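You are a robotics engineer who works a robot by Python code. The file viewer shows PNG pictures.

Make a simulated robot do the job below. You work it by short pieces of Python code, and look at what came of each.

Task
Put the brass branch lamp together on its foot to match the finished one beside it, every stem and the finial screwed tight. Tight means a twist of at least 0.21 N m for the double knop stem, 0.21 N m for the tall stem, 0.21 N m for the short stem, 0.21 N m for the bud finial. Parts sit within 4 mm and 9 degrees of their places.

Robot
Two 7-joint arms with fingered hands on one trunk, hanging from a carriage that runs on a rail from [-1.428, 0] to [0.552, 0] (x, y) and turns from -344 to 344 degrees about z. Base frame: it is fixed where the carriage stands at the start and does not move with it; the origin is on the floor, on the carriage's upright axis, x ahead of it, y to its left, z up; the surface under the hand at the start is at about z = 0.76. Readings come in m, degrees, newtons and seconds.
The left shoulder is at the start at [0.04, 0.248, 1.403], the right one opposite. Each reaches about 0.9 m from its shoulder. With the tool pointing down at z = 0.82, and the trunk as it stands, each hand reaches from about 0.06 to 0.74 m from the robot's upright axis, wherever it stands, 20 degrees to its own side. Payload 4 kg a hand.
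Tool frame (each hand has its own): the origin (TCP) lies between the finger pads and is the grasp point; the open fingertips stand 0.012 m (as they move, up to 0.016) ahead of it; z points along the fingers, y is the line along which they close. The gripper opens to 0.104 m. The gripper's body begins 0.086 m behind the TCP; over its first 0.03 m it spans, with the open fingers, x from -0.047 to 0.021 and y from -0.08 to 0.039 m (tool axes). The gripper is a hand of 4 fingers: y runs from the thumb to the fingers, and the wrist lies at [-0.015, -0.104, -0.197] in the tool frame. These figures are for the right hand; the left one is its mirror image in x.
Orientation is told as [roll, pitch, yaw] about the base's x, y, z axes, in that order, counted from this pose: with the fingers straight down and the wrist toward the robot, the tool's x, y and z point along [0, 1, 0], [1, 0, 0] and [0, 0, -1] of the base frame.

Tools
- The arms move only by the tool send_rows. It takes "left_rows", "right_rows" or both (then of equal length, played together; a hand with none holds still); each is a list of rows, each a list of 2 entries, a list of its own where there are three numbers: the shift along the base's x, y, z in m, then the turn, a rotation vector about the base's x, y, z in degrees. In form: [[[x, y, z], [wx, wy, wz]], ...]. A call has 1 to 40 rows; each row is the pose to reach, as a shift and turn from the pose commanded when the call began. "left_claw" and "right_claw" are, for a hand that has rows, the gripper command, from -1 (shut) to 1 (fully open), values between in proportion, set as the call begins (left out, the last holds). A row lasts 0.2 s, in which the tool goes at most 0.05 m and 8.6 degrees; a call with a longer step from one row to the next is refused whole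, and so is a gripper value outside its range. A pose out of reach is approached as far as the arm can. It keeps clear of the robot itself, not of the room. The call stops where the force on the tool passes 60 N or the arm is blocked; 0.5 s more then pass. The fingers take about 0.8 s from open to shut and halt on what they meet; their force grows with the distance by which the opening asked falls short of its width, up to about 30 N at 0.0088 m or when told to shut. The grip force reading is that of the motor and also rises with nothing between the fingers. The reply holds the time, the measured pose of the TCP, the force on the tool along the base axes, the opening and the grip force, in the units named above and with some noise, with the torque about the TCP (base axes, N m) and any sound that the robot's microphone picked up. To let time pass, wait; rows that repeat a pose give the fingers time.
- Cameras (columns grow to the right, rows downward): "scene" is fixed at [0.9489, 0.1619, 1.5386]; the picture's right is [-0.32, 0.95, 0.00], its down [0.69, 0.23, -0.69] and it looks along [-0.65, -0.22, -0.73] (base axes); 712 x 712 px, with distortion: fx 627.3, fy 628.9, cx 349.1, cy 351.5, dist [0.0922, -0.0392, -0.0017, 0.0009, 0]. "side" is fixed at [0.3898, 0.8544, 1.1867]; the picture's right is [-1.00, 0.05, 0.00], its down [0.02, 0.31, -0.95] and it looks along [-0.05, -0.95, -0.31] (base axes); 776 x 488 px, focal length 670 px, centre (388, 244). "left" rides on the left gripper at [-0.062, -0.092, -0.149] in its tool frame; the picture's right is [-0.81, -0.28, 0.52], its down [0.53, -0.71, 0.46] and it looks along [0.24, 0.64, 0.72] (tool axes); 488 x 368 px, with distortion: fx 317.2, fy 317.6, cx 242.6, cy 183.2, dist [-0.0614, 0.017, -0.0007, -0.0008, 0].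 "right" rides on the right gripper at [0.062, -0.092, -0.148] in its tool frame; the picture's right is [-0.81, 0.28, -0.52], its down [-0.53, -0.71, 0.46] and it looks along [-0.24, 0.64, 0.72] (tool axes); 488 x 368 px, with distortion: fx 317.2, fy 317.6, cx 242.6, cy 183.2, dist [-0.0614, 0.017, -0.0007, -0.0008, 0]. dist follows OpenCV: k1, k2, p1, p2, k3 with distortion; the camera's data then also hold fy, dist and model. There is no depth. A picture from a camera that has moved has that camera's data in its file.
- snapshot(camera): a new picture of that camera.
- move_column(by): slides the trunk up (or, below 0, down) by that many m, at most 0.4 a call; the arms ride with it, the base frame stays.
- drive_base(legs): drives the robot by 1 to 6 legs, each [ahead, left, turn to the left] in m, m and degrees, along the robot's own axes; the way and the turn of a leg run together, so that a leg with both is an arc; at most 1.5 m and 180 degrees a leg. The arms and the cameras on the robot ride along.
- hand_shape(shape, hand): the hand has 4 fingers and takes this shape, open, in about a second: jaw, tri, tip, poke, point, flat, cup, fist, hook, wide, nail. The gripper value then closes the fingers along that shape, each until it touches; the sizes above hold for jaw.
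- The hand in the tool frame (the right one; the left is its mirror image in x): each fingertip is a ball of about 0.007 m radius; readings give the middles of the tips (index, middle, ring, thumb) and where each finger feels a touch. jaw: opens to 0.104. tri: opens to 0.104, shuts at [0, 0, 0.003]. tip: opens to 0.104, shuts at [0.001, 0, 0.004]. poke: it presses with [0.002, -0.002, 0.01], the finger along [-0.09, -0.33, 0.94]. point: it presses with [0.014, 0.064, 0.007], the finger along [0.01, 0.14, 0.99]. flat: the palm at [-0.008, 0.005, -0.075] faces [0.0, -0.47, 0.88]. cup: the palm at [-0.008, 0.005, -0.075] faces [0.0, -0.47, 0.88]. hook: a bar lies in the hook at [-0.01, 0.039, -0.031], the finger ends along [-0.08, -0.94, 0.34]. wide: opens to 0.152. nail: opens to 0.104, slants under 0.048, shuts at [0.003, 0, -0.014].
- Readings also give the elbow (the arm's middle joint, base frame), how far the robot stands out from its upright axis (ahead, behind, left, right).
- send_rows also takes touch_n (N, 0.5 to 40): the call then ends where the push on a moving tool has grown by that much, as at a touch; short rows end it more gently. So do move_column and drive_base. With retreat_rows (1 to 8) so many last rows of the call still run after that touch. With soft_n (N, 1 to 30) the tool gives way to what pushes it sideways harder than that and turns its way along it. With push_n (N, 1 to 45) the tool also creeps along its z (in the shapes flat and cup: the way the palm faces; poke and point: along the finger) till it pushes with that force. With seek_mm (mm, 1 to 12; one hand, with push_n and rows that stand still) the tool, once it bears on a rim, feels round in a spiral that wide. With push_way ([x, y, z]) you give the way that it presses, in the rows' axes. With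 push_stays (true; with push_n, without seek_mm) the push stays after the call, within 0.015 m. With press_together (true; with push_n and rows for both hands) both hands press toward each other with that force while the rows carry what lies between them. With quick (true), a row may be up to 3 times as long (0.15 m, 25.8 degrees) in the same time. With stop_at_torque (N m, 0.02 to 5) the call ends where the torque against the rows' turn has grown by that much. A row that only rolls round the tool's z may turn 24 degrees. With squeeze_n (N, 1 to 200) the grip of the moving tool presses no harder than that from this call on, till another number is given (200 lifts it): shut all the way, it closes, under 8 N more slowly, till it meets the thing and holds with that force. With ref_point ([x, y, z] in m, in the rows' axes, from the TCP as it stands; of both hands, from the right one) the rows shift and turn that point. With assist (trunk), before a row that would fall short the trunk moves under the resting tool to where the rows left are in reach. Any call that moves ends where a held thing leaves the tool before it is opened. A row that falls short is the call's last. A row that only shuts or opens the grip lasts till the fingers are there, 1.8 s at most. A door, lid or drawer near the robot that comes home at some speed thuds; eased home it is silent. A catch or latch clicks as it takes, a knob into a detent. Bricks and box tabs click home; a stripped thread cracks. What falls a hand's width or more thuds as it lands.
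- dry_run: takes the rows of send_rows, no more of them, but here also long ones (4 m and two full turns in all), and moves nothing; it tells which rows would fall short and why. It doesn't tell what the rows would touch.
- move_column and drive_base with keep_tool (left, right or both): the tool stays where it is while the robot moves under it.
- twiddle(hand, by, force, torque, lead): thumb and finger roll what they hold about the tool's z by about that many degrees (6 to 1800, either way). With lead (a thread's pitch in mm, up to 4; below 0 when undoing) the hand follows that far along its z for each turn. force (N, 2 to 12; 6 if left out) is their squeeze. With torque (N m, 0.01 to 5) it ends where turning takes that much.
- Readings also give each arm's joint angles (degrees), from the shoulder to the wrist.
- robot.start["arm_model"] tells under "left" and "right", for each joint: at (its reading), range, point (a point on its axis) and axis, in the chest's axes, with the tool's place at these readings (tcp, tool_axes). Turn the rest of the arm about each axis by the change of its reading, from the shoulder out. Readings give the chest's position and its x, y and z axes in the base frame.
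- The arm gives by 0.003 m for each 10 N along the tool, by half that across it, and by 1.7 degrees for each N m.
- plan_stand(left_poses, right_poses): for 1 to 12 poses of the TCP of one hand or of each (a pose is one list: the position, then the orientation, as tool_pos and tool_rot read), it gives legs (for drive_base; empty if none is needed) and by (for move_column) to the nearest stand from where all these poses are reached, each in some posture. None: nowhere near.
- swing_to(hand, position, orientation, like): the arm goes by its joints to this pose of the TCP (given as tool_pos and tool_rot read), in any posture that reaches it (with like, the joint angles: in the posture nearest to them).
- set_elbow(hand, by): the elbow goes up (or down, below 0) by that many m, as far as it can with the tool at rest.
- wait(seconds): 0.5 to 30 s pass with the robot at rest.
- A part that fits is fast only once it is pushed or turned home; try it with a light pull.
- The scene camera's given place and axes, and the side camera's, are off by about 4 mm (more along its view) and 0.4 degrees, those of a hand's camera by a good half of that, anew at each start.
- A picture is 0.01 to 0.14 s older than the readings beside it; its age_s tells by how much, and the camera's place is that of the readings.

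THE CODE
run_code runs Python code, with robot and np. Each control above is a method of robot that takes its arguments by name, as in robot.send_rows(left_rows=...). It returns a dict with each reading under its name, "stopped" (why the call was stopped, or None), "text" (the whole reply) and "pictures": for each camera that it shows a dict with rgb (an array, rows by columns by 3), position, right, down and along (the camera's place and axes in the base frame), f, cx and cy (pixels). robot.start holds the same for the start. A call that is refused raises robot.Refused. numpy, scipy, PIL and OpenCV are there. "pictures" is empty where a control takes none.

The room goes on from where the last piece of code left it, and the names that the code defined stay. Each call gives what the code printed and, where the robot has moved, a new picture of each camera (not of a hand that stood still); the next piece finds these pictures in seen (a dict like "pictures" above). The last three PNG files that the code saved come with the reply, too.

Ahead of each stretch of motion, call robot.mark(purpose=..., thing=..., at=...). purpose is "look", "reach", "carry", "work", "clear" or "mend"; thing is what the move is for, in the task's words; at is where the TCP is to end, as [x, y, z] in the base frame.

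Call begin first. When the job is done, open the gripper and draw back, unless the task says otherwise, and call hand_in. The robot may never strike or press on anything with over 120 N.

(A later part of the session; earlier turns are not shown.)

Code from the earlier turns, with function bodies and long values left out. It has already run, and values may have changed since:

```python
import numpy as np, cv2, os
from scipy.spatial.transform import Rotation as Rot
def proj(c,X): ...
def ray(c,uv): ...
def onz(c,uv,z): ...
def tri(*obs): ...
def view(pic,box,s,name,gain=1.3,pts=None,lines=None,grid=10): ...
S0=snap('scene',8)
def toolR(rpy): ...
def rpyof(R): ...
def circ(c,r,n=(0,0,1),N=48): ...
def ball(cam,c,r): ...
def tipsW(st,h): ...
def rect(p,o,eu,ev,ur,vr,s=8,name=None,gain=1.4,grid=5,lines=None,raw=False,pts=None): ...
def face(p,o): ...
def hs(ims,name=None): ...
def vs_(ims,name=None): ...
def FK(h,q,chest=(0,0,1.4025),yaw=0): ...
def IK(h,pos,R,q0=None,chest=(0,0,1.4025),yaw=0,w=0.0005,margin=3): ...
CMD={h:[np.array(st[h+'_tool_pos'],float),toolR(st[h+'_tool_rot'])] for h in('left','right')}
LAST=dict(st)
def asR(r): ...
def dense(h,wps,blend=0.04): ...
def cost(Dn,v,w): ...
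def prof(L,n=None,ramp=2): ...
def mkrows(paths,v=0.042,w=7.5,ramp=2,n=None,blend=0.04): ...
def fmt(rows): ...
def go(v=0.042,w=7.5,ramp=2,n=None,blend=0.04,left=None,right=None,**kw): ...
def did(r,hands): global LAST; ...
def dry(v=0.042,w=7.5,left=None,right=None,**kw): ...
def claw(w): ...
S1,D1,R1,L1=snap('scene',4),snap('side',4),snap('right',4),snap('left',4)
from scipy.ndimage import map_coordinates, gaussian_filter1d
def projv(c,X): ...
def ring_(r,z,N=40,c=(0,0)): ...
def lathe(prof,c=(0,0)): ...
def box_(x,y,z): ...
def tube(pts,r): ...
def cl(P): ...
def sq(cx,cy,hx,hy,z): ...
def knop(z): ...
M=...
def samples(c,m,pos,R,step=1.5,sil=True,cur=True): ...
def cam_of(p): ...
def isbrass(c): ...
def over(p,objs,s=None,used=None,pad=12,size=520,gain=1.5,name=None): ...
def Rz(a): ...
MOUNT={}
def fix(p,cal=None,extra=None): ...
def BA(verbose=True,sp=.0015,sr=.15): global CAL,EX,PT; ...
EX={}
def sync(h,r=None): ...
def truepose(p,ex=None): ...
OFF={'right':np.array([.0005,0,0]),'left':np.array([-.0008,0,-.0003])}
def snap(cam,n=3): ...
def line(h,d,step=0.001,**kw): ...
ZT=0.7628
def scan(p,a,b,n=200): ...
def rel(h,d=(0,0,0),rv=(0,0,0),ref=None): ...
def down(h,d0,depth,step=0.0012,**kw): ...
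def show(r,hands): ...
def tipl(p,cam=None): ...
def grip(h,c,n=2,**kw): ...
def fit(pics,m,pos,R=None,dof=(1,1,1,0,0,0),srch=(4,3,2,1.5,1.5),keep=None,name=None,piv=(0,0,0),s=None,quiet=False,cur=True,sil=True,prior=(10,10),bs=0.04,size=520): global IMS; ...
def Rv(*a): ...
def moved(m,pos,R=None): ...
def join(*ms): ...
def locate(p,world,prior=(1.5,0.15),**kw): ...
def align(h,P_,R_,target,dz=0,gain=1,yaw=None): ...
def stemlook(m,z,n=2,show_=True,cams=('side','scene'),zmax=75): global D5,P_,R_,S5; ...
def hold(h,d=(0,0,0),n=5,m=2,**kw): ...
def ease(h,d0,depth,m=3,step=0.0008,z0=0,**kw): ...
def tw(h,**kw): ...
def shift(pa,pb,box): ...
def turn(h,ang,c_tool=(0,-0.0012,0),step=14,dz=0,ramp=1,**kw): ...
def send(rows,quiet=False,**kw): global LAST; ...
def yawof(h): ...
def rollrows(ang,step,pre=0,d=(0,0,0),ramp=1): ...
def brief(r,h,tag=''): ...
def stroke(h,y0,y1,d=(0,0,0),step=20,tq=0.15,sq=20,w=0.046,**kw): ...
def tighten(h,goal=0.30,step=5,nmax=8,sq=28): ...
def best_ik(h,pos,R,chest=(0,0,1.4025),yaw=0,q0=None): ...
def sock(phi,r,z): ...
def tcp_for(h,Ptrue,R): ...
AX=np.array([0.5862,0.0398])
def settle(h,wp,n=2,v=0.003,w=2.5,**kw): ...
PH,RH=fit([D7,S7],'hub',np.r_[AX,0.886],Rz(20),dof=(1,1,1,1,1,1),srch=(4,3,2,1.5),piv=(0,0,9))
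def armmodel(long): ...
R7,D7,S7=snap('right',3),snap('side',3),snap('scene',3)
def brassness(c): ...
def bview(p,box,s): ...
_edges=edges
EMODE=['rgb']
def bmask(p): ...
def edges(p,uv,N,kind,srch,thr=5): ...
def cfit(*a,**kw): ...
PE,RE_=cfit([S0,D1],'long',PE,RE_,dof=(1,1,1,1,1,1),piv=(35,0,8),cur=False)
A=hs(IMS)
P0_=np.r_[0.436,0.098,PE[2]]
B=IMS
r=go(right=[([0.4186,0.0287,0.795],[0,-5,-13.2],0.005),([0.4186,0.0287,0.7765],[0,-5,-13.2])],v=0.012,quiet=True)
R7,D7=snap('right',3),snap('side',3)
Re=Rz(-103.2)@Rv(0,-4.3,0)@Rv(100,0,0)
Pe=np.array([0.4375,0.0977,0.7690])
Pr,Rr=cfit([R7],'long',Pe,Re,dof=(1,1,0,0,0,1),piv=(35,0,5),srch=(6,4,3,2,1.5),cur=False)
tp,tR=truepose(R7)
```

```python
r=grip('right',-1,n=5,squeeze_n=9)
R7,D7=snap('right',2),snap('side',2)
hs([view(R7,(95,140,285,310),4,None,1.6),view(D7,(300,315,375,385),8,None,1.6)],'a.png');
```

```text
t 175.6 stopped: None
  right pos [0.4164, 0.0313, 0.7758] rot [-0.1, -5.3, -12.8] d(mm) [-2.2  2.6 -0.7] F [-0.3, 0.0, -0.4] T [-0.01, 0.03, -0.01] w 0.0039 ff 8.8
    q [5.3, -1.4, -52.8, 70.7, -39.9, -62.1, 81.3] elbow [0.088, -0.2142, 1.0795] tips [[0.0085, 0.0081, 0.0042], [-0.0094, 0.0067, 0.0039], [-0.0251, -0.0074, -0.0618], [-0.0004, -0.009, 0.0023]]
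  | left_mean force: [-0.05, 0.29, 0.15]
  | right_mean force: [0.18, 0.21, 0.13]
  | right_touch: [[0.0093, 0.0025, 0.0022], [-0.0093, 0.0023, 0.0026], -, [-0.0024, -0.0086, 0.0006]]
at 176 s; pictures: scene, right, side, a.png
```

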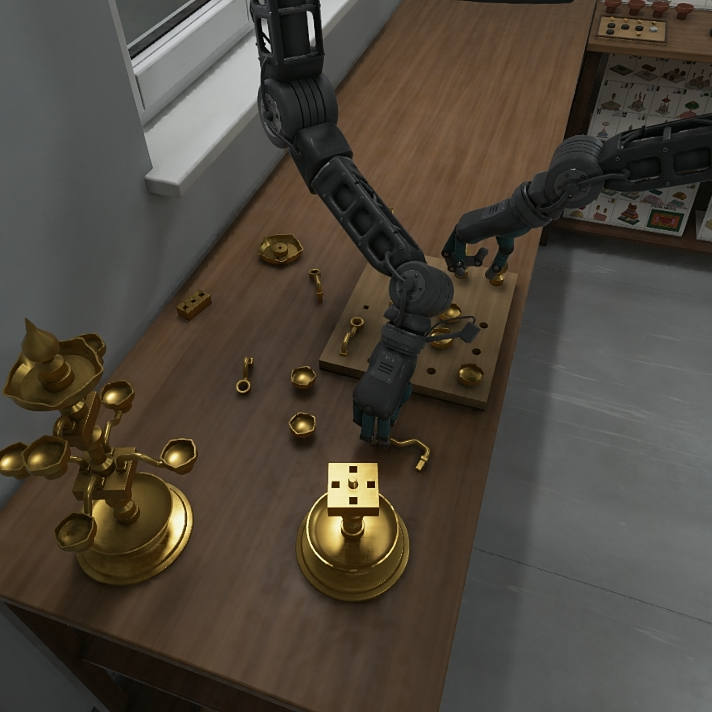

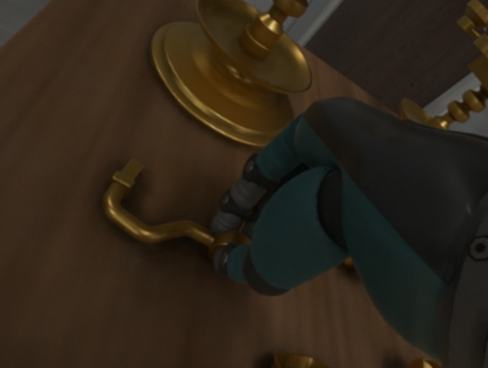

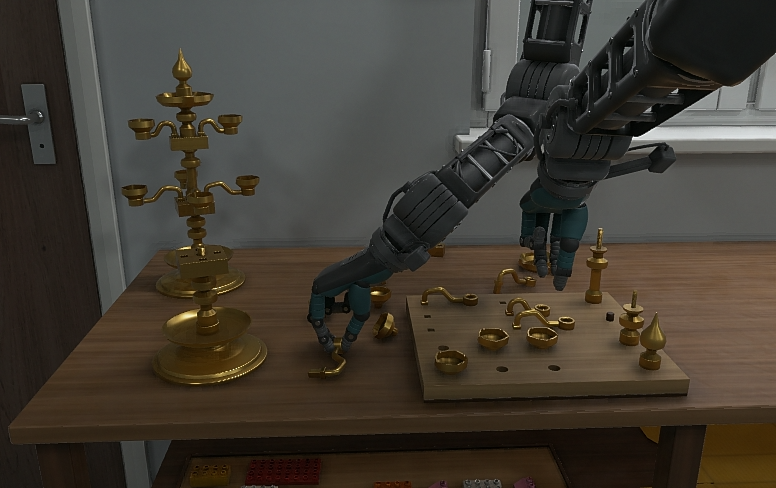

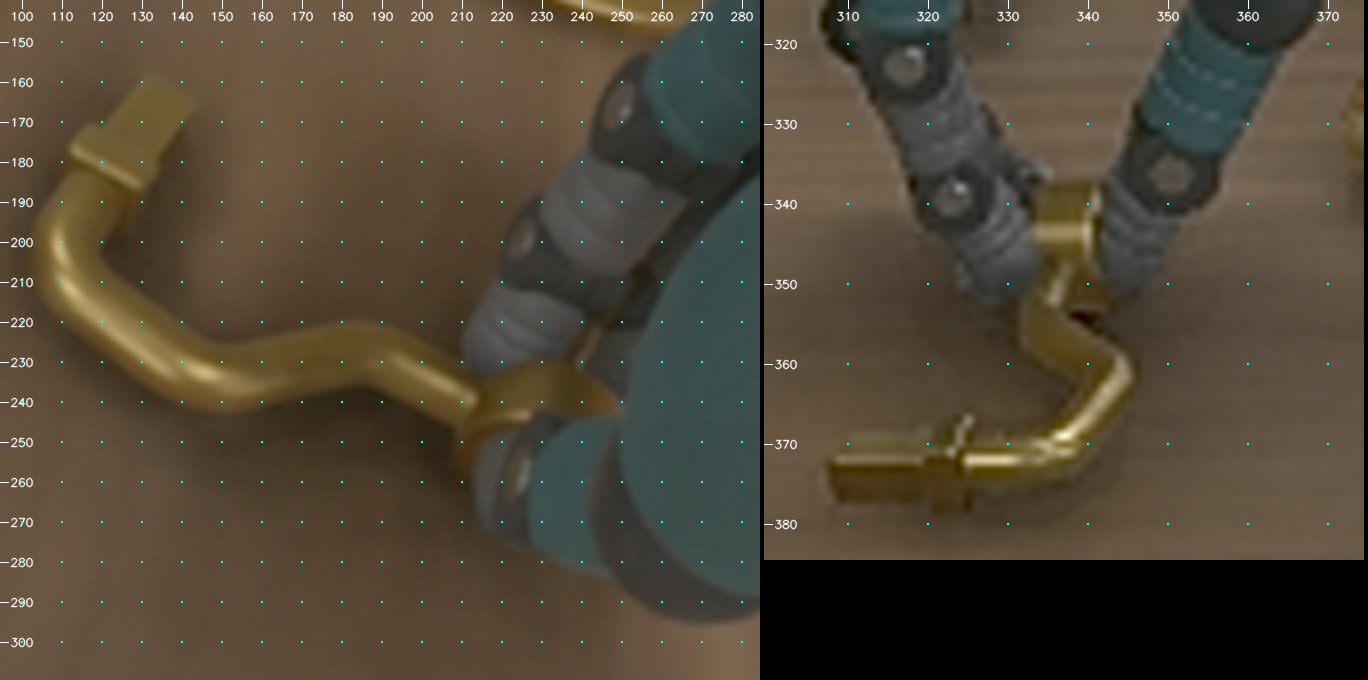

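```python
robot.mark(purpose='carry',thing='long arm',at=[0.556,0.124,0.93])
r=go(right=[rel('right',(0,0,50))],v=0.02,squeeze_n=13,right_claw=-1)
R7,D7,S7=snap('right',3),snap('side',3),snap('scene',3)
Pe,Re=cfit([R7,D7,S7],'long',Pr+[0,0,.05],Rz(-103.4)@Rv(0,-4.3,0)@Rv(88,0,0),dof=(1,1,1,1,1,1),piv=(70,0,5),srch=(8,6,4,3,2,1.5),cur=False,name='a.png')
tp,tR=truepose(R7); print('tips in arm frame',(tp+R7['tips']@tR.T-Pe)@Re*1000); print('in tool',tR.T@(Pe-tp),tR.T@Re)
```

```text
t 177.0 stopped: None
  right pos [0.417, 0.0297, 0.8261] rot [-0.1, -5.3, -12.8] d(mm) [-1.6  1.  -0.4] F [0.5, -0.6, -1.0] T [-0.02, 0.01, -0.03] w 0.0031 ff 13.0
    q [4.0, 1.1, -52.6, 82.3, -36.9, -68.9, 75.0] elbow [0.0798, -0.2269, 1.0804] tips [[0.0085, 0.0081, 0.0042], [-0.0101, 0.0072, 0.0043], [-0.0252, -0.0051, -0.0656], [-0.0011, -0.009, 0.0026]]
  | right_touch: [[0.0084, 0.0032, 0.0031], [-0.0093, 0.002, 0.0032], -, [-0.0016, -0.0083, 0.0006]]
fit pos [0.4374 0.0956 0.8165] rpy [  81.5   -5.4 -104.2] n [293, 67, 120] bias [-0.3  -1.57  0.27] med 0.29 sd [0.15 0.09 0.22 0.24 0.31 0.18]
tips in arm frame [[ 61.0242   1.7878  -6.7912]
 [ 79.5435  -0.1601  -6.6507]
 [101.3766  63.1493  21.2876]
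 [ 71.0053  -1.607    9.8215]]
in tool [0.0693 0.0021 0.0101] [[-0.9954  0.0879  0.0381]
 [-0.016   0.2396 -0.9707]
 [-0.0945 -0.9669 -0.2371]]
at 177 s; pictures: scene, right, side, a.png
```

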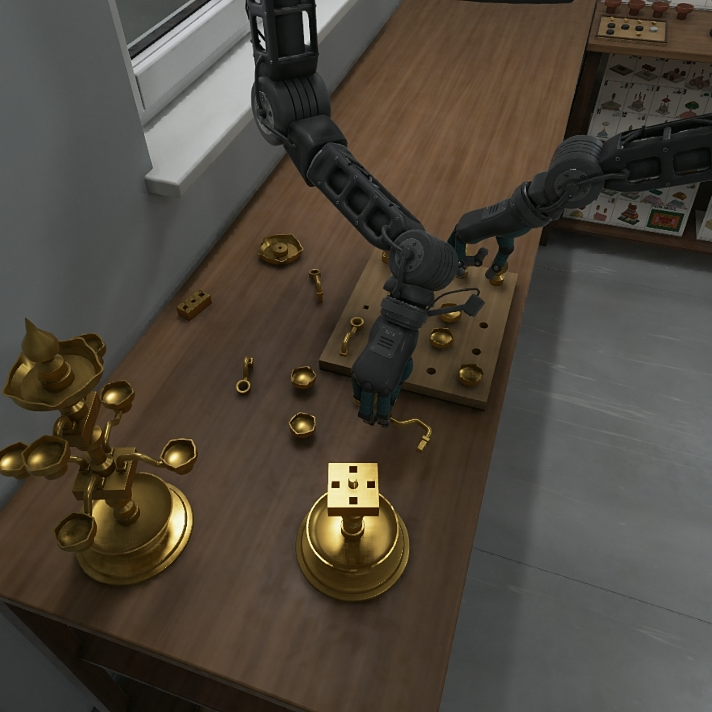

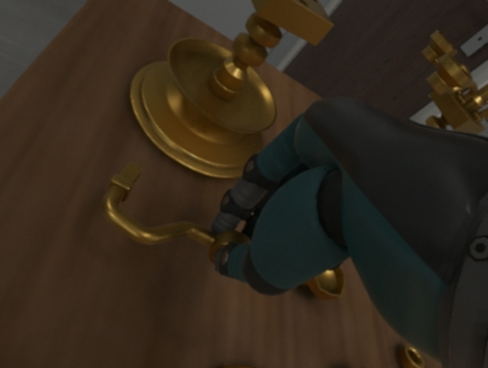

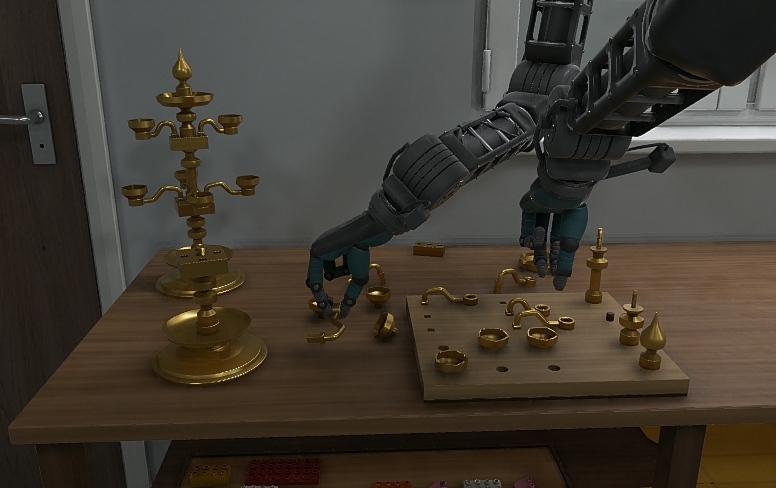

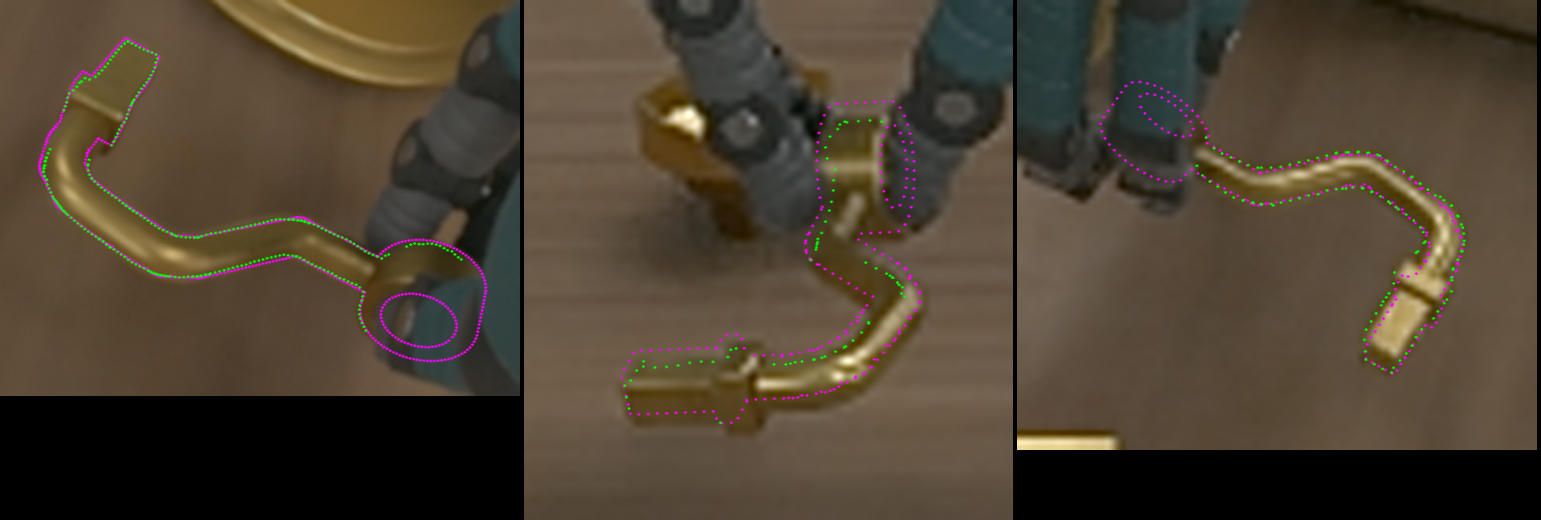

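```python
def inhand(p,P_,R_): 
    tp,tR=truepose(p); return tR.T@(P_-tp),tR.T@R_
def handfor(h,ih,P,R):
    Rh=R@ih[1].T; return (np.array(P)-Rh@ih[0]-OFF[h],Rh)
def jrows(h,wps,qend,t0=0.0,t1=1.0,v=0.04,w=7.5,blend=0.04):
    """position along wps, orientation along a joint-space blend toward qend"""
    p0,R0_=CMD[h]; Rend=wps[-1][1]; q0=np.array(LAST[h+'_joint angles'])
    Dn=dense(h,[(x[0],R0_)+tuple(x[2:]) for x in wps],blend)[:,:3]; c=np.r_[0,np.cumsum(np.linalg.norm(np.diff(Dn,axis=0),axis=1)+1e-9)]; c/=c[-1]
    T=np.linspace(0,1,200); Pp=np.array([np.interp(T,c,Dn[:,j]) for j in range(3)]).T
    a=np.clip((T-t0)/(t1-t0),0,1); a=a*a*(3-2*a)
    e0=Rot.from_matrix(R0_@FK(h,q0)[1].T).as_rotvec(); e1=Rot.from_matrix(Rend@FK(h,qend)[1].T).as_rotvec()
    Rs=Rot.from_matrix([Rot.from_rotvec(e0*(1-s)+e1*s).as_matrix()@FK(h,q0*(1-s)+np.array(qend)*s)[1]@R0_.T for s in a])
    cc=np.r_[0,np.cumsum(np.maximum(np.linalg.norm(np.diff(Pp,axis=0),axis=1)/v,np.degrees((Rs[1:]*Rs[:-1].inv()).magnitude())/w)+1e-9)]
    s=np.interp(prof(cc[-1])*cc[-1],cc,T)
    from scipy.spatial.transform import Slerp
    return np.c_[np.array([np.interp(s,T,Pp[:,j]) for j in range(3)]).T,np.degrees(Slerp(T,Rs)(np.clip(s,0,1)).as_rotvec())]
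IH=inhand(R7,Pe,Re); HUBYAW=18.9; ZH=0.9076
tgt=handfor('right',IH,sock(HUBYAW+90,.02,ZH+0.015+0.014),Rz(HUBYAW+90)); print(tgt[0],tgt[1])
q,e,er,pts=IK('right',tgt[0],tgt[1],q0=[20,0,-50,70,-20,-45,-130]); print(q,e,er,pts[3],pts[5])
rows=jrows('right',[([0.43,0.06,0.93],None),([0.47,0.11,0.975],None),(tgt[0]+[0,0,.03],None,0.02),tgt],q,t0=0.05,t1=0.62,w=8)
print(len(rows)); print(robot.dry_run(right_rows=fmt(rows))['text'])
for x in rows[::3]:
    Rr=Rot.from_rotvec(np.radians(x[3:])).as_matrix()@CMD['right'][1]; p=CMD['right'][0]+x[:3]
    print(p,'peg',p+Rr@IH[0],'cam',p+Rr@MOUNT['right'][0],'wrist',p+Rr@[-.015,-.104,-.197])
```

```text
[0.5536 0.1239 0.9383] [[ 0.2392 -0.2215  0.9454]
 [-0.9702 -0.0928  0.2238]
 [ 0.0381 -0.9707 -0.2371]]
[  20.5008   -9.2696  -52.6703   70.7939  -17.5325  -62.1051 -135.0175] 7.921347264222501e-08 5.163238415582646e-05 [ 0.1682 -0.172   1.1127] [0.3866 0.104  1.0858]
31
right hand would fall short: row 25, 26, 27, 28, 29, 30, 31 (row 25: the arm would meet the robot's body; short by 0.001 m and 56.0 degrees; another posture of the arm reaches the last pose; with assist the robot looks for a place from which the rows are in reach)
right fingertips at the last pose, as now bent (base frame): [[0.556, 0.116, 0.93], [0.552, 0.135, 0.93], [0.485, 0.135, 0.958], [0.557, 0.127, 0.946]]
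[0.42   0.0325 0.839 ] peg [0.4387 0.0993 0.8291] cam [0.332  0.1173 0.9784] wrist [0.299  0.0455 1.0262]
[0.4235 0.042  0.8706] peg [0.4224 0.1078 0.8462] cam [0.3188 0.1278 0.9974] wrist [0.3085 0.0616 1.061 ]
[0.4253 0.047  0.8869] peg [0.4025 0.101  0.8484] cam [0.2999 0.1238 0.9998] wrist [0.3125 0.0754 1.0775]
[0.4269 0.0512 0.9002] peg [0.3878 0.0843 0.8523] cam [0.2832 0.1089 1.0021] wrist [0.3109 0.0872 1.0875]
[0.4294 0.056  0.912 ] peg [0.3823 0.0624 0.8605] cam [0.2732 0.0866 1.007 ] wrist [0.3052 0.0958 1.0932]
[0.4328 0.0615 0.9229] peg [0.3877 0.04   0.8737] cam [0.2725 0.0608 1.0162] wrist [0.2973 0.0997 1.0963]
[0.4372 0.0681 0.9333] peg [0.4037 0.0223 0.8921] cam [0.2823 0.036  1.0301] wrist [0.2896 0.0981 1.0981]
[0.4431 0.0761 0.9435] peg [0.4288 0.0138 0.9147] cam [0.3022 0.0172 1.0486] wrist [0.2849 0.0918 1.1003]
[0.4518 0.0871 0.9544] peg [0.4606 0.0189 0.9408] cam [0.3309 0.0093 1.0714] wrist [0.2867 0.0833 1.1047]
[0.4989 0.1144 0.9722] peg [0.5246 0.0492 0.9705] cam [0.3945 0.0292 1.0995] wrist [0.3322 0.0945 1.1193]
[0.5536 0.1239 0.9383] peg [0.5792 0.0587 0.9366] cam [0.4491 0.0388 1.0656] wrist [0.3868 0.1041 1.0854]
at 177 s; pictures: scene, side
```

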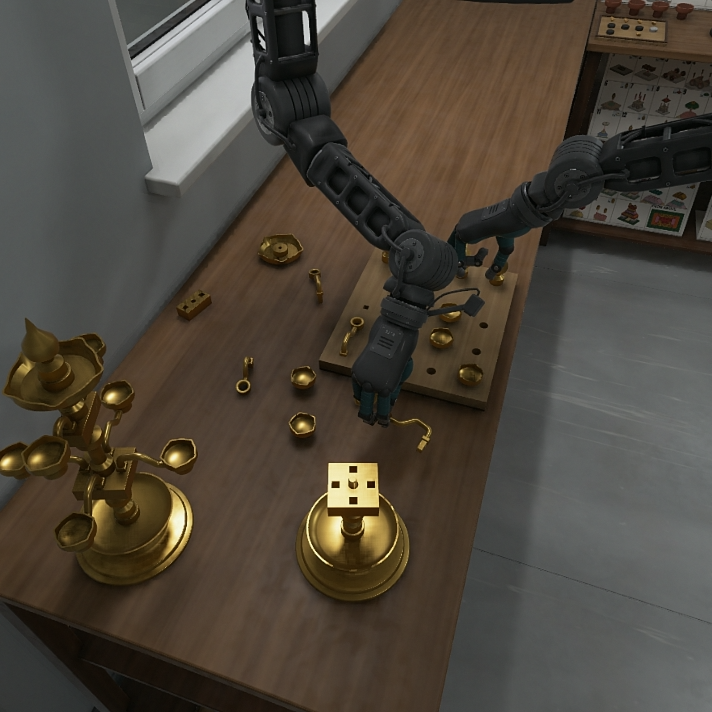

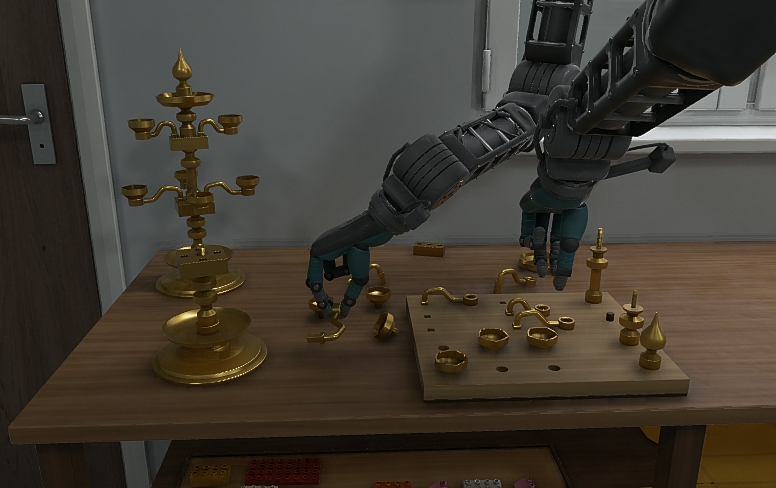

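```python
from scipy.spatial.transform import Slerp
def jrows(h,wps,qend,t0=0.0,t1=1.0,v=0.04,w=7.5,blend=0.04,bump=None):
    p0,R0_=CMD[h]; Rend=wps[-1][1]; q0=np.array(LAST[h+'_joint angles']); bump=np.zeros(7) if bump is None else np.array(bump,float)
    Dn=dense(h,[(x[0],R0_)+tuple(x[2:]) for x in wps],blend)[:,:3]; c=np.r_[0,np.cumsum(np.linalg.norm(np.diff(Dn,axis=0),axis=1)+1e-9)]; c/=c[-1]
    T=np.linspace(0,1,200); Pp=np.array([np.interp(T,c,Dn[:,j]) for j in range(3)]).T
    a=np.clip((T-t0)/(t1-t0),0,1); a=a*a*(3-2*a)
    e0=Rot.from_matrix(R0_@FK(h,q0)[1].T).as_rotvec(); e1=Rot.from_matrix(Rend@FK(h,qend)[1].T).as_rotvec()
    Rs=Rot.from_matrix([Rot.from_rotvec(e0*(1-s)+e1*s).as_matrix()@FK(h,q0*(1-s)+np.array(qend)*s+bump*np.sin(np.pi*s**1.5))[1]@R0_.T for s in a])
    cc=np.r_[0,np.cumsum(np.maximum(np.linalg.norm(np.diff(Pp,axis=0),axis=1)/v,np.degrees((Rs[1:]*Rs[:-1].inv()).magnitude())/w)+1e-9)]
    s=np.interp(prof(cc[-1])*cc[-1],cc,T)
    return np.c_[np.array([np.interp(s,T,Pp[:,j]) for j in range(3)]).T,np.degrees(Slerp(T,Rs)(np.clip(s,0,1)).as_rotvec())]
def dr(h,rows): 
    t=robot.dry_run(**{h+'_rows':fmt(rows)})['text']; print(len(rows),' / '.join(l for l in t.split('\n') if 'fingertips' not in l)); return t
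W=[([0.44,0.05,0.93],None),([0.48,0.10,0.975],None),(tgt[0]+[0,0,.03],None,0.02),tgt]
for b in (0,25,45):
    rows=jrows('right',W,q,t0=0.05,t1=0.75,w=8,bump=[0,0,0,0,0,b,0]); dr('right',rows)
rows=jrows('right',W,q,t0=0.05,t1=0.75,w=8)
for k in (20,22,24,26): dr('right',rows[:k])
```

```text
30 right hand would fall short: row 25, 26, 27, 28, 29, 30 (row 25: the arm would meet the robot's body; short by 0.001 m and 57.0 degrees; another posture of the arm reaches the last pose; with assist the robot looks for a place from which the rows are in reach)
31 right hand would fall short: row 26, 27, 28, 29, 30, 31 (row 26: the arm would meet the robot's body; short by 0.001 m and 48.0 degrees; another posture of the arm reaches the last pose; with assist the robot looks for a place from which the rows are in reach)
33 right hand would fall short: row 27, 28, 29, 30, 31, 32, 33 (row 27: the arm would meet the robot's body; short by 0.001 m and 40.0 degrees; another posture of the arm reaches the last pose; with assist the robot looks for a place from which the rows are in reach)
20 every row is in reach
22 every row is in reach
24 every row is in reach
26 right hand would fall short: row 25, 26 (row 25: the arm would meet the robot's body; short by 0.001 m and 57.0 degrees; another posture of the arm reaches the last pose; with assist the robot looks for a place from which the rows are in reach)
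at 177 s; pictures: scene, side
```

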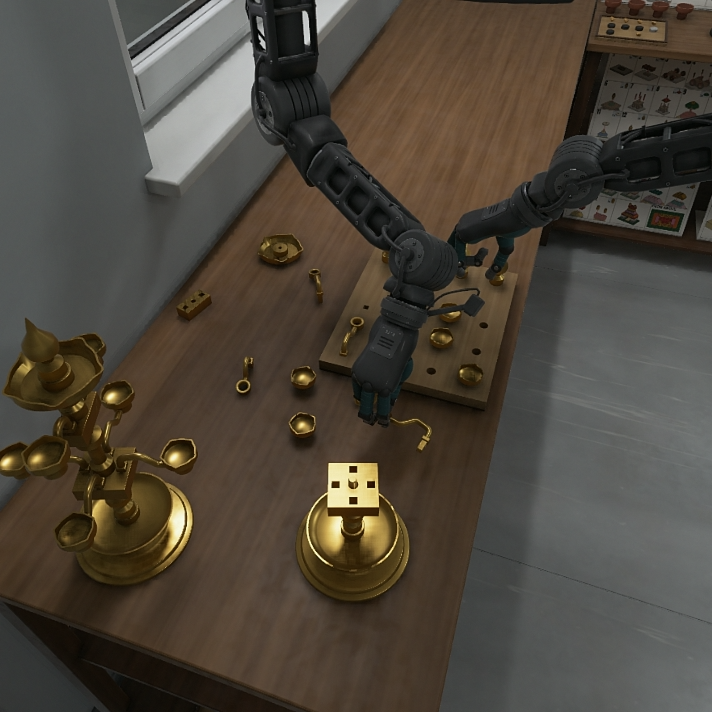

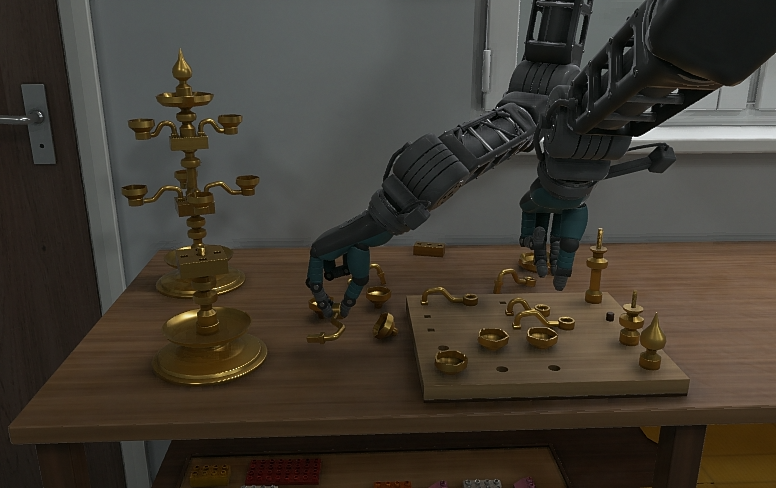

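```python
def unwrap(rows):
    rows=rows.copy()
    for i in range(1,len(rows)):
        v=rows[i,3:]; n=np.linalg.norm(v)
        if n>1e-6:
            alt=v-360*v/n
            if np.linalg.norm(alt-rows[i-1,3:])<np.linalg.norm(v-rows[i-1,3:]): rows[i,3:]=alt
    return rows
_jrows=jrows
def jrows(*a,**k): return unwrap(_jrows(*a,**k))
rows=jrows('right',W,q,t0=0.05,t1=0.7,w=8); print(np.round(np.linalg.norm(rows[:,3:],axis=1))); dr('right',rows);
```

```text
[  0.   5.  13.  21.  29.  37.  45.  52.  60.  68.  76.  84.  92. 100. 108. 116. 124. 132. 140. 148. 156. 164. 172. 180. 187. 195. 202. 202. 202. 202.]
30 every row is in reach
at 177 s; pictures: scene, side
```

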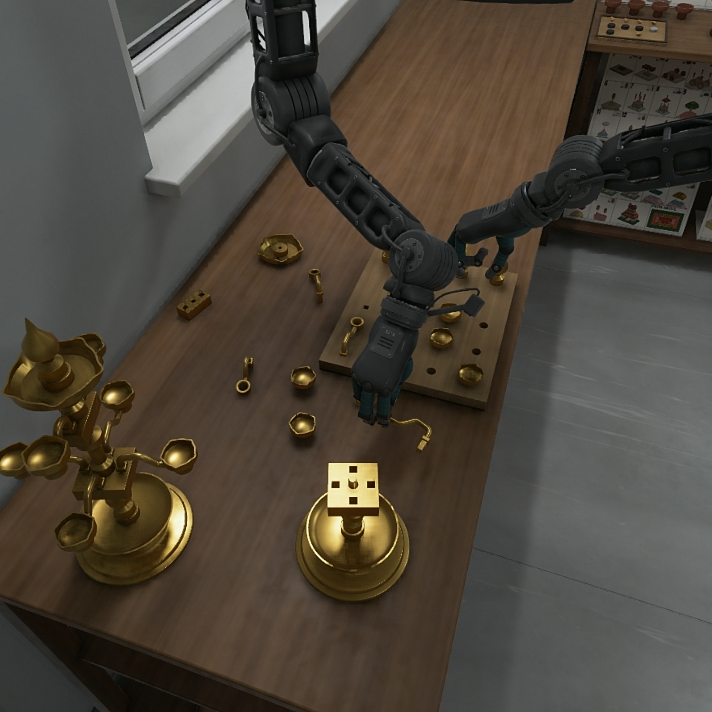

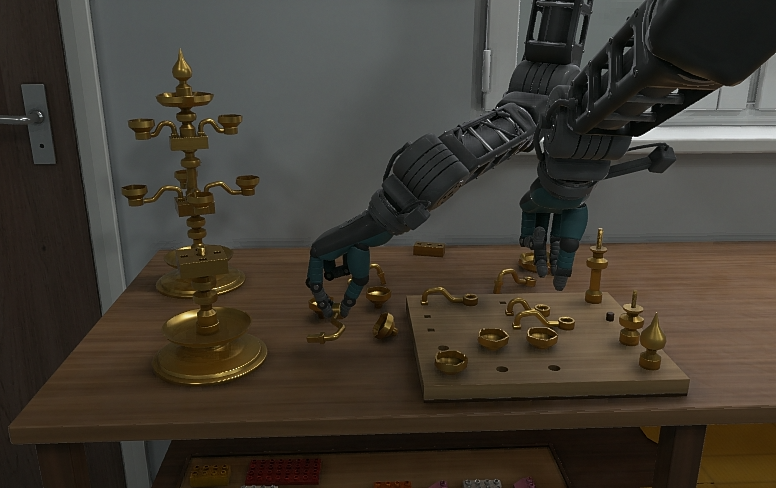

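```python
def clearance(h,rows,ih,m):
    Pm=np.vstack([q_[::7] for q_ in M[m]['prims']]); out=[]
    for x in rows:
        Rr=Rot.from_rotvec(np.radians(x[3:])).as_matrix()@CMD[h][1]; X=(Pm@ih[1].T+ih[0])@Rr.T+CMD[h][0]+x[:3]
        rr=np.linalg.norm(X[:,:2]-AX,axis=1); out.append(np.min(np.where(rr<0.05,X[:,2],9)))
    return np.round(out,3)
cl_=clearance('right',rows,IH,'long'); print(cl_); assert cl_.min()>0.918
r=send({'right':np.vstack([rows,rows[-1:],rows[-1:]])})
R8,D8,S8=snap('right',3),snap('side',3),snap('scene',3)
tp,tR=truepose(R8); P0_,R0_=tp+tR@IH[0],tR@IH[1]
Pr,Rr=cfit([R8],'long',P0_,R0_,dof=(1,1,1,1,1,1),piv=(70,0,5),srch=(8,6,4,3,2,1.5),cur=False,prior=(.5,10)); A=IMS[0]
P_,R_=cfit([D8,S8],'long',Pr,Rr,dof=(1,1,1,1,1,1),piv=(35,0,5),srch=(6,4,3,2,1.5),cur=False); hs([A]+IMS,'a.png')
hs([view(D8,(160,195,240,285),8,None,1.5),view(S8,(320,440,440,525),7,None,1.2)],'b.png');
```

```text
[9.    9.    9.    9.    9.    9.    9.    9.    9.    9.    9.    9.    9.    9.    9.    9.    9.    9.    9.    9.    9.    9.    9.    9.    9.    9.
 9.    0.953 0.935 0.922]
t 183.5 stopped: None
  right pos [0.5521, 0.1251, 0.9372] rot [9.9, 76.0, -156.4] d(mm) [-1.5  1.2 -1.1] F [-0.7, -0.5, -0.7] T [0.05, 0.03, -0.03] w 0.0021 ff 12.8
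    q [54.8, -0.8, -100.1, 70.4, 16.4, -62.1, -97.9] elbow [0.2993, -0.2134, 1.2131] tips [[0.0083, 0.0071, 0.0037], [-0.0081, 0.0078, 0.0042], [-0.0255, -0.0033, -0.0661], [-0.0007, -0.0095, 0.0032]]
  | left_mean force: [-0.36, 0.38, 0.02]
  | right_mean force: [0.57, 0.21, -1.01]
  | right_touch: [[0.0088, 0.0036, 0.0031], [-0.0088, 0.0018, 0.0027], -, [-0.002, -0.0085, 0.0017]]
fit pos [0.5812 0.0593 0.931 ] rpy [  7.1  -4.7 110.7] n [252] bias [-0.74] med 0.32 sd [0.2  0.1  0.21 0.36 0.81 0.45]
fit pos [0.5862 0.0595 0.9437] rpy [ -0.8   4.7 113.6] n [48, 116] bias [ 1.82 -0.25] med 0.29 sd [0.22 0.21 0.35 0.7  0.92 0.46]
at 183 s; pictures: scene, right, side, a.png, b.png
```

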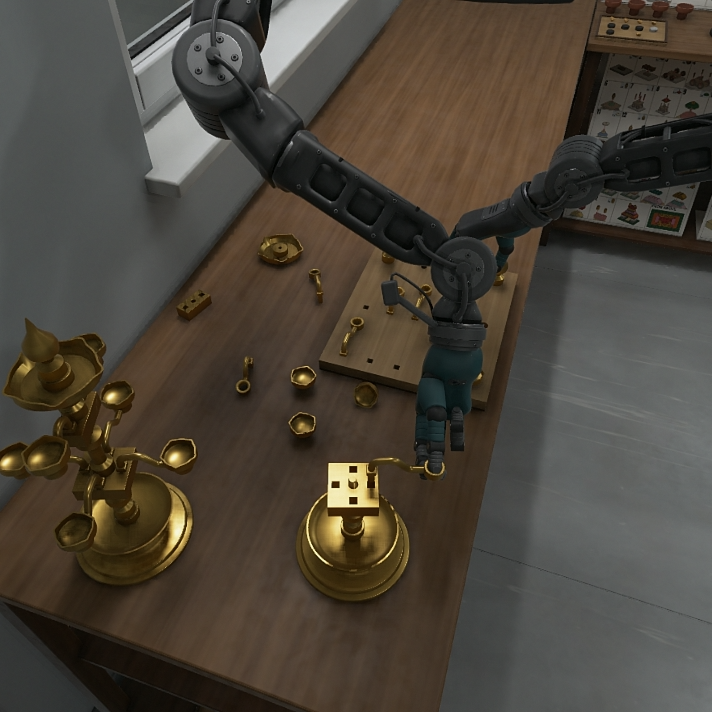

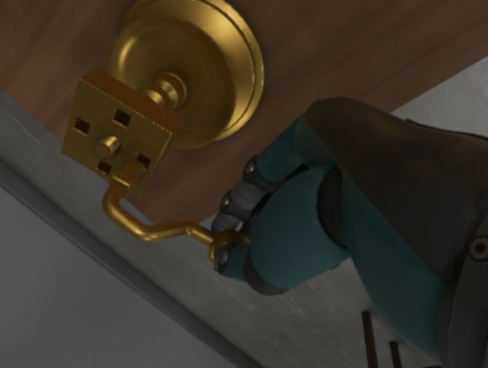

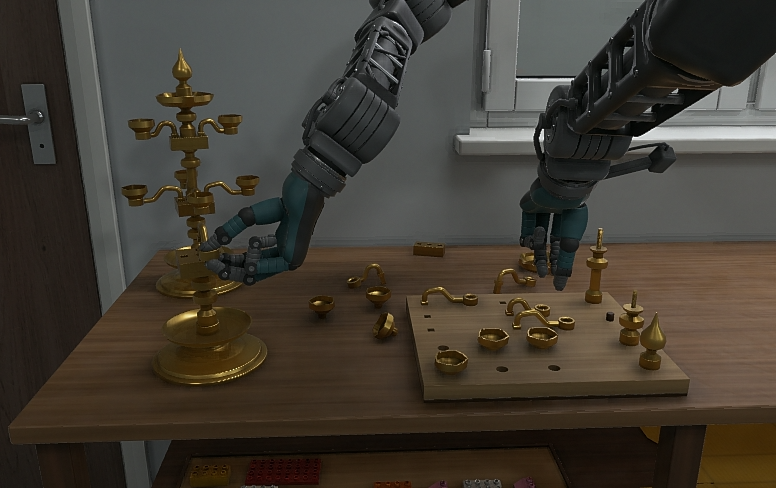

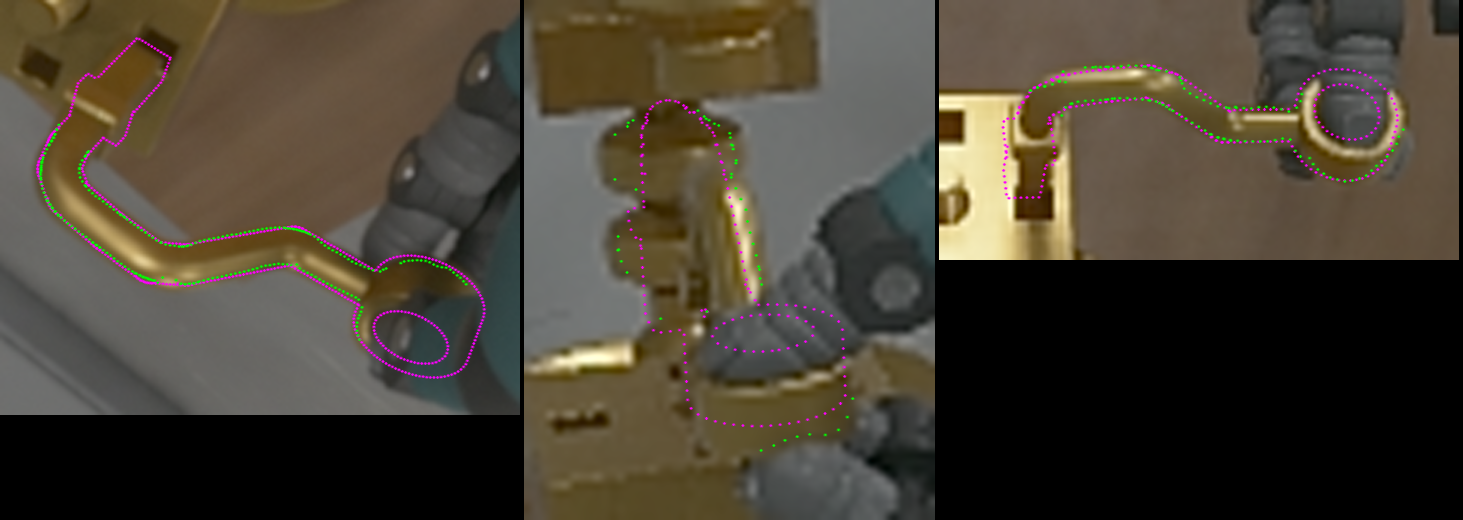

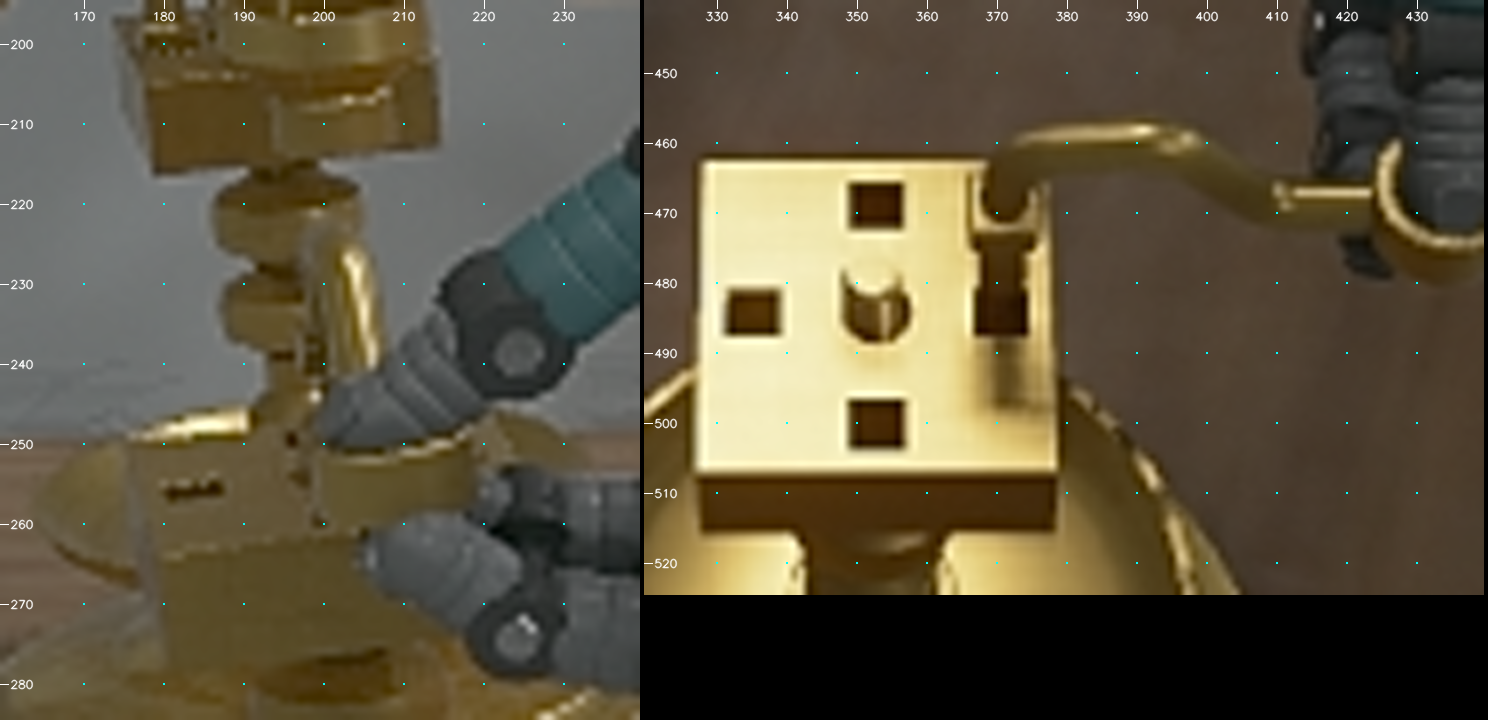

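```python
M['hub']=dict(prims=[box_((-29,29),(-29,29),(0,18))],curves=[sq(0,0,29,29,18)]+[sq(a,b,4.3,4.3,18) for a,b in((20,0),(-20,0),(0,20),(0,-20))])
PH,RH=fit([D7,S7],'hub',PH,Rz(18.9),dof=(1,1,1,0,0,1),srch=(3,2,1.5),piv=(0,0,9))
ZH=PH[2]+.018
def world(): 
    w=join(moved('foot',np.r_[AX,ZT]),moved('tray',np.r_[AX,0.8005]),moved('dk',np.r_[AX,0.8135]),moved('hub',PH,RH)); return w
locate(R8,moved('hub',PH,RH),prior=(3,0.3),srch=(6,4,3,2,1.5)); A=IMS[0]
P_,R_=fit([R8,S8],'long',Pr+[-.001,0,0],Rz(110.7)@Rv(0,-4,0)@Rv(3,0,0),dof=(1,1,1,1,1,1),piv=(35,0,5),srch=(5,4,3,2,1.5,1.5),cur=False,size=700); hs([A]+IMS,'a.png')
def pegoff(P_,R_,k,depth=15):
    s=PH+RH@(Rz(90*k)@[.02,0,.018]); Rs=RH@Rz(90*k); tip=P_+R_@[0,0,-depth/1000]
    print('peg tip in socket frame mm',np.round(Rs.T@(tip-s)*1000,2),'tilt/yaw',np.round(Rot.from_matrix(Rs.T@R_).as_euler('xyz',degrees=True),1)); return s,Rs
pegoff(P_,R_,1);
```

```text
fit pos [0.5853 0.0398 0.8896] rpy [ 0.   0.  18.8] n [212, 281] bias [0.33 0.15] med 0.22 sd [0.09 0.08 0.1  0.17]
hand true-cmd mm [-2.6 -0.5 -2.1] true-read [-1.1 -1.7 -1. ] rot [-0.06 -0.4   0.21]
fit pos [0.5785 0.058  0.9325] rpy [  0.3  -0.5 108.9] n [218, 159] bias [-0.13 -0.11] med 0.27 sd [0.12 0.06 0.08 0.24 0.57 0.22]
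peg tip in socket frame mm [-0.41  0.64  9.82] tilt/yaw [ 0.3 -0.5  0.2]
at 183 s; pictures: a.png
```

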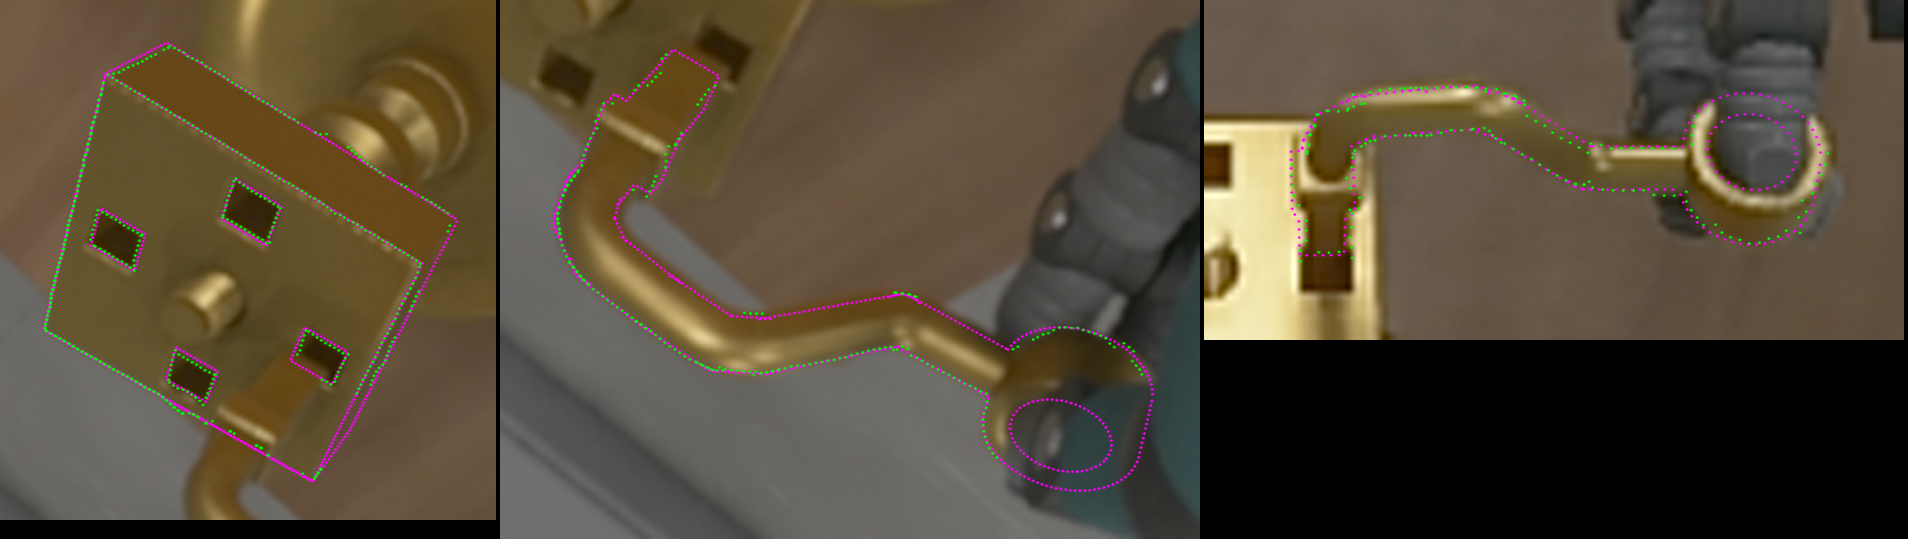

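```python
def armlook(h,m,k,P0_,R0_,cams=('hand','scene'),hubm='hub',size=620,n=2,srch=(4,3,2,1.5,1.5),keep=None):
    global P_,R_,HP,PICS
    PICS=[]; A=[]
    for c in cams:
        p=snap(h if c=='hand' else c,n); PICS.append(p)
        if c=='hand':
            if 'HP' in globals() and HP is not None and HP['name']==h: EX[id(p)]=EX.get(id(HP),np.zeros(6)).copy()
            HP=p; locate(p,moved(hubm,PH,RH),prior=(2,0.2),srch=(5,4,3,2,1.5),size=400); A=IMS[:1]
    P_,R_=fit(PICS,m,P0_,R0_,dof=(1,1,1,1,1,1),piv=(25,0,5),srch=srch,cur=False,size=size,keep=keep,prior=(3,1.5)); hs(A+IMS,'a.png')
    return pegoff(P_,R_,k)
HP=R8
Rs=RH@Rz(90); d=Rs@np.array([0.2,-0.6,0])+[0,0,-7.5]
r=settle('right',rel('right',d),n=1,quiet=True); brief(r,'right')
armlook('right','long',1,P_+d/1000,R_);
```

```text
t 184.5 pos [0.5531, 0.1264, 0.9317] yaw -156.5 F [0.7, 0.0, -0.2] T [0.02, 0.03, -0.03] w 0.002 ff 13.1  []
hand true-cmd mm [-3.8  0.1 -0. ] true-read [-2.9 -2.  -0.9] rot [-0.32 -0.24  0.11]
fit pos [0.5775 0.0588 0.9256] rpy [  1.2  -0.7 108.5] n [264, 153] bias [-0.54  0.08] med 0.27 sd [0.09 0.06 0.07 0.2  0.36 0.2 ]
peg tip in socket frame mm [0.73 1.55 2.94] tilt/yaw [ 1.2 -0.7 -0.3]
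at 185 s; pictures: scene, right, side, a.png
```

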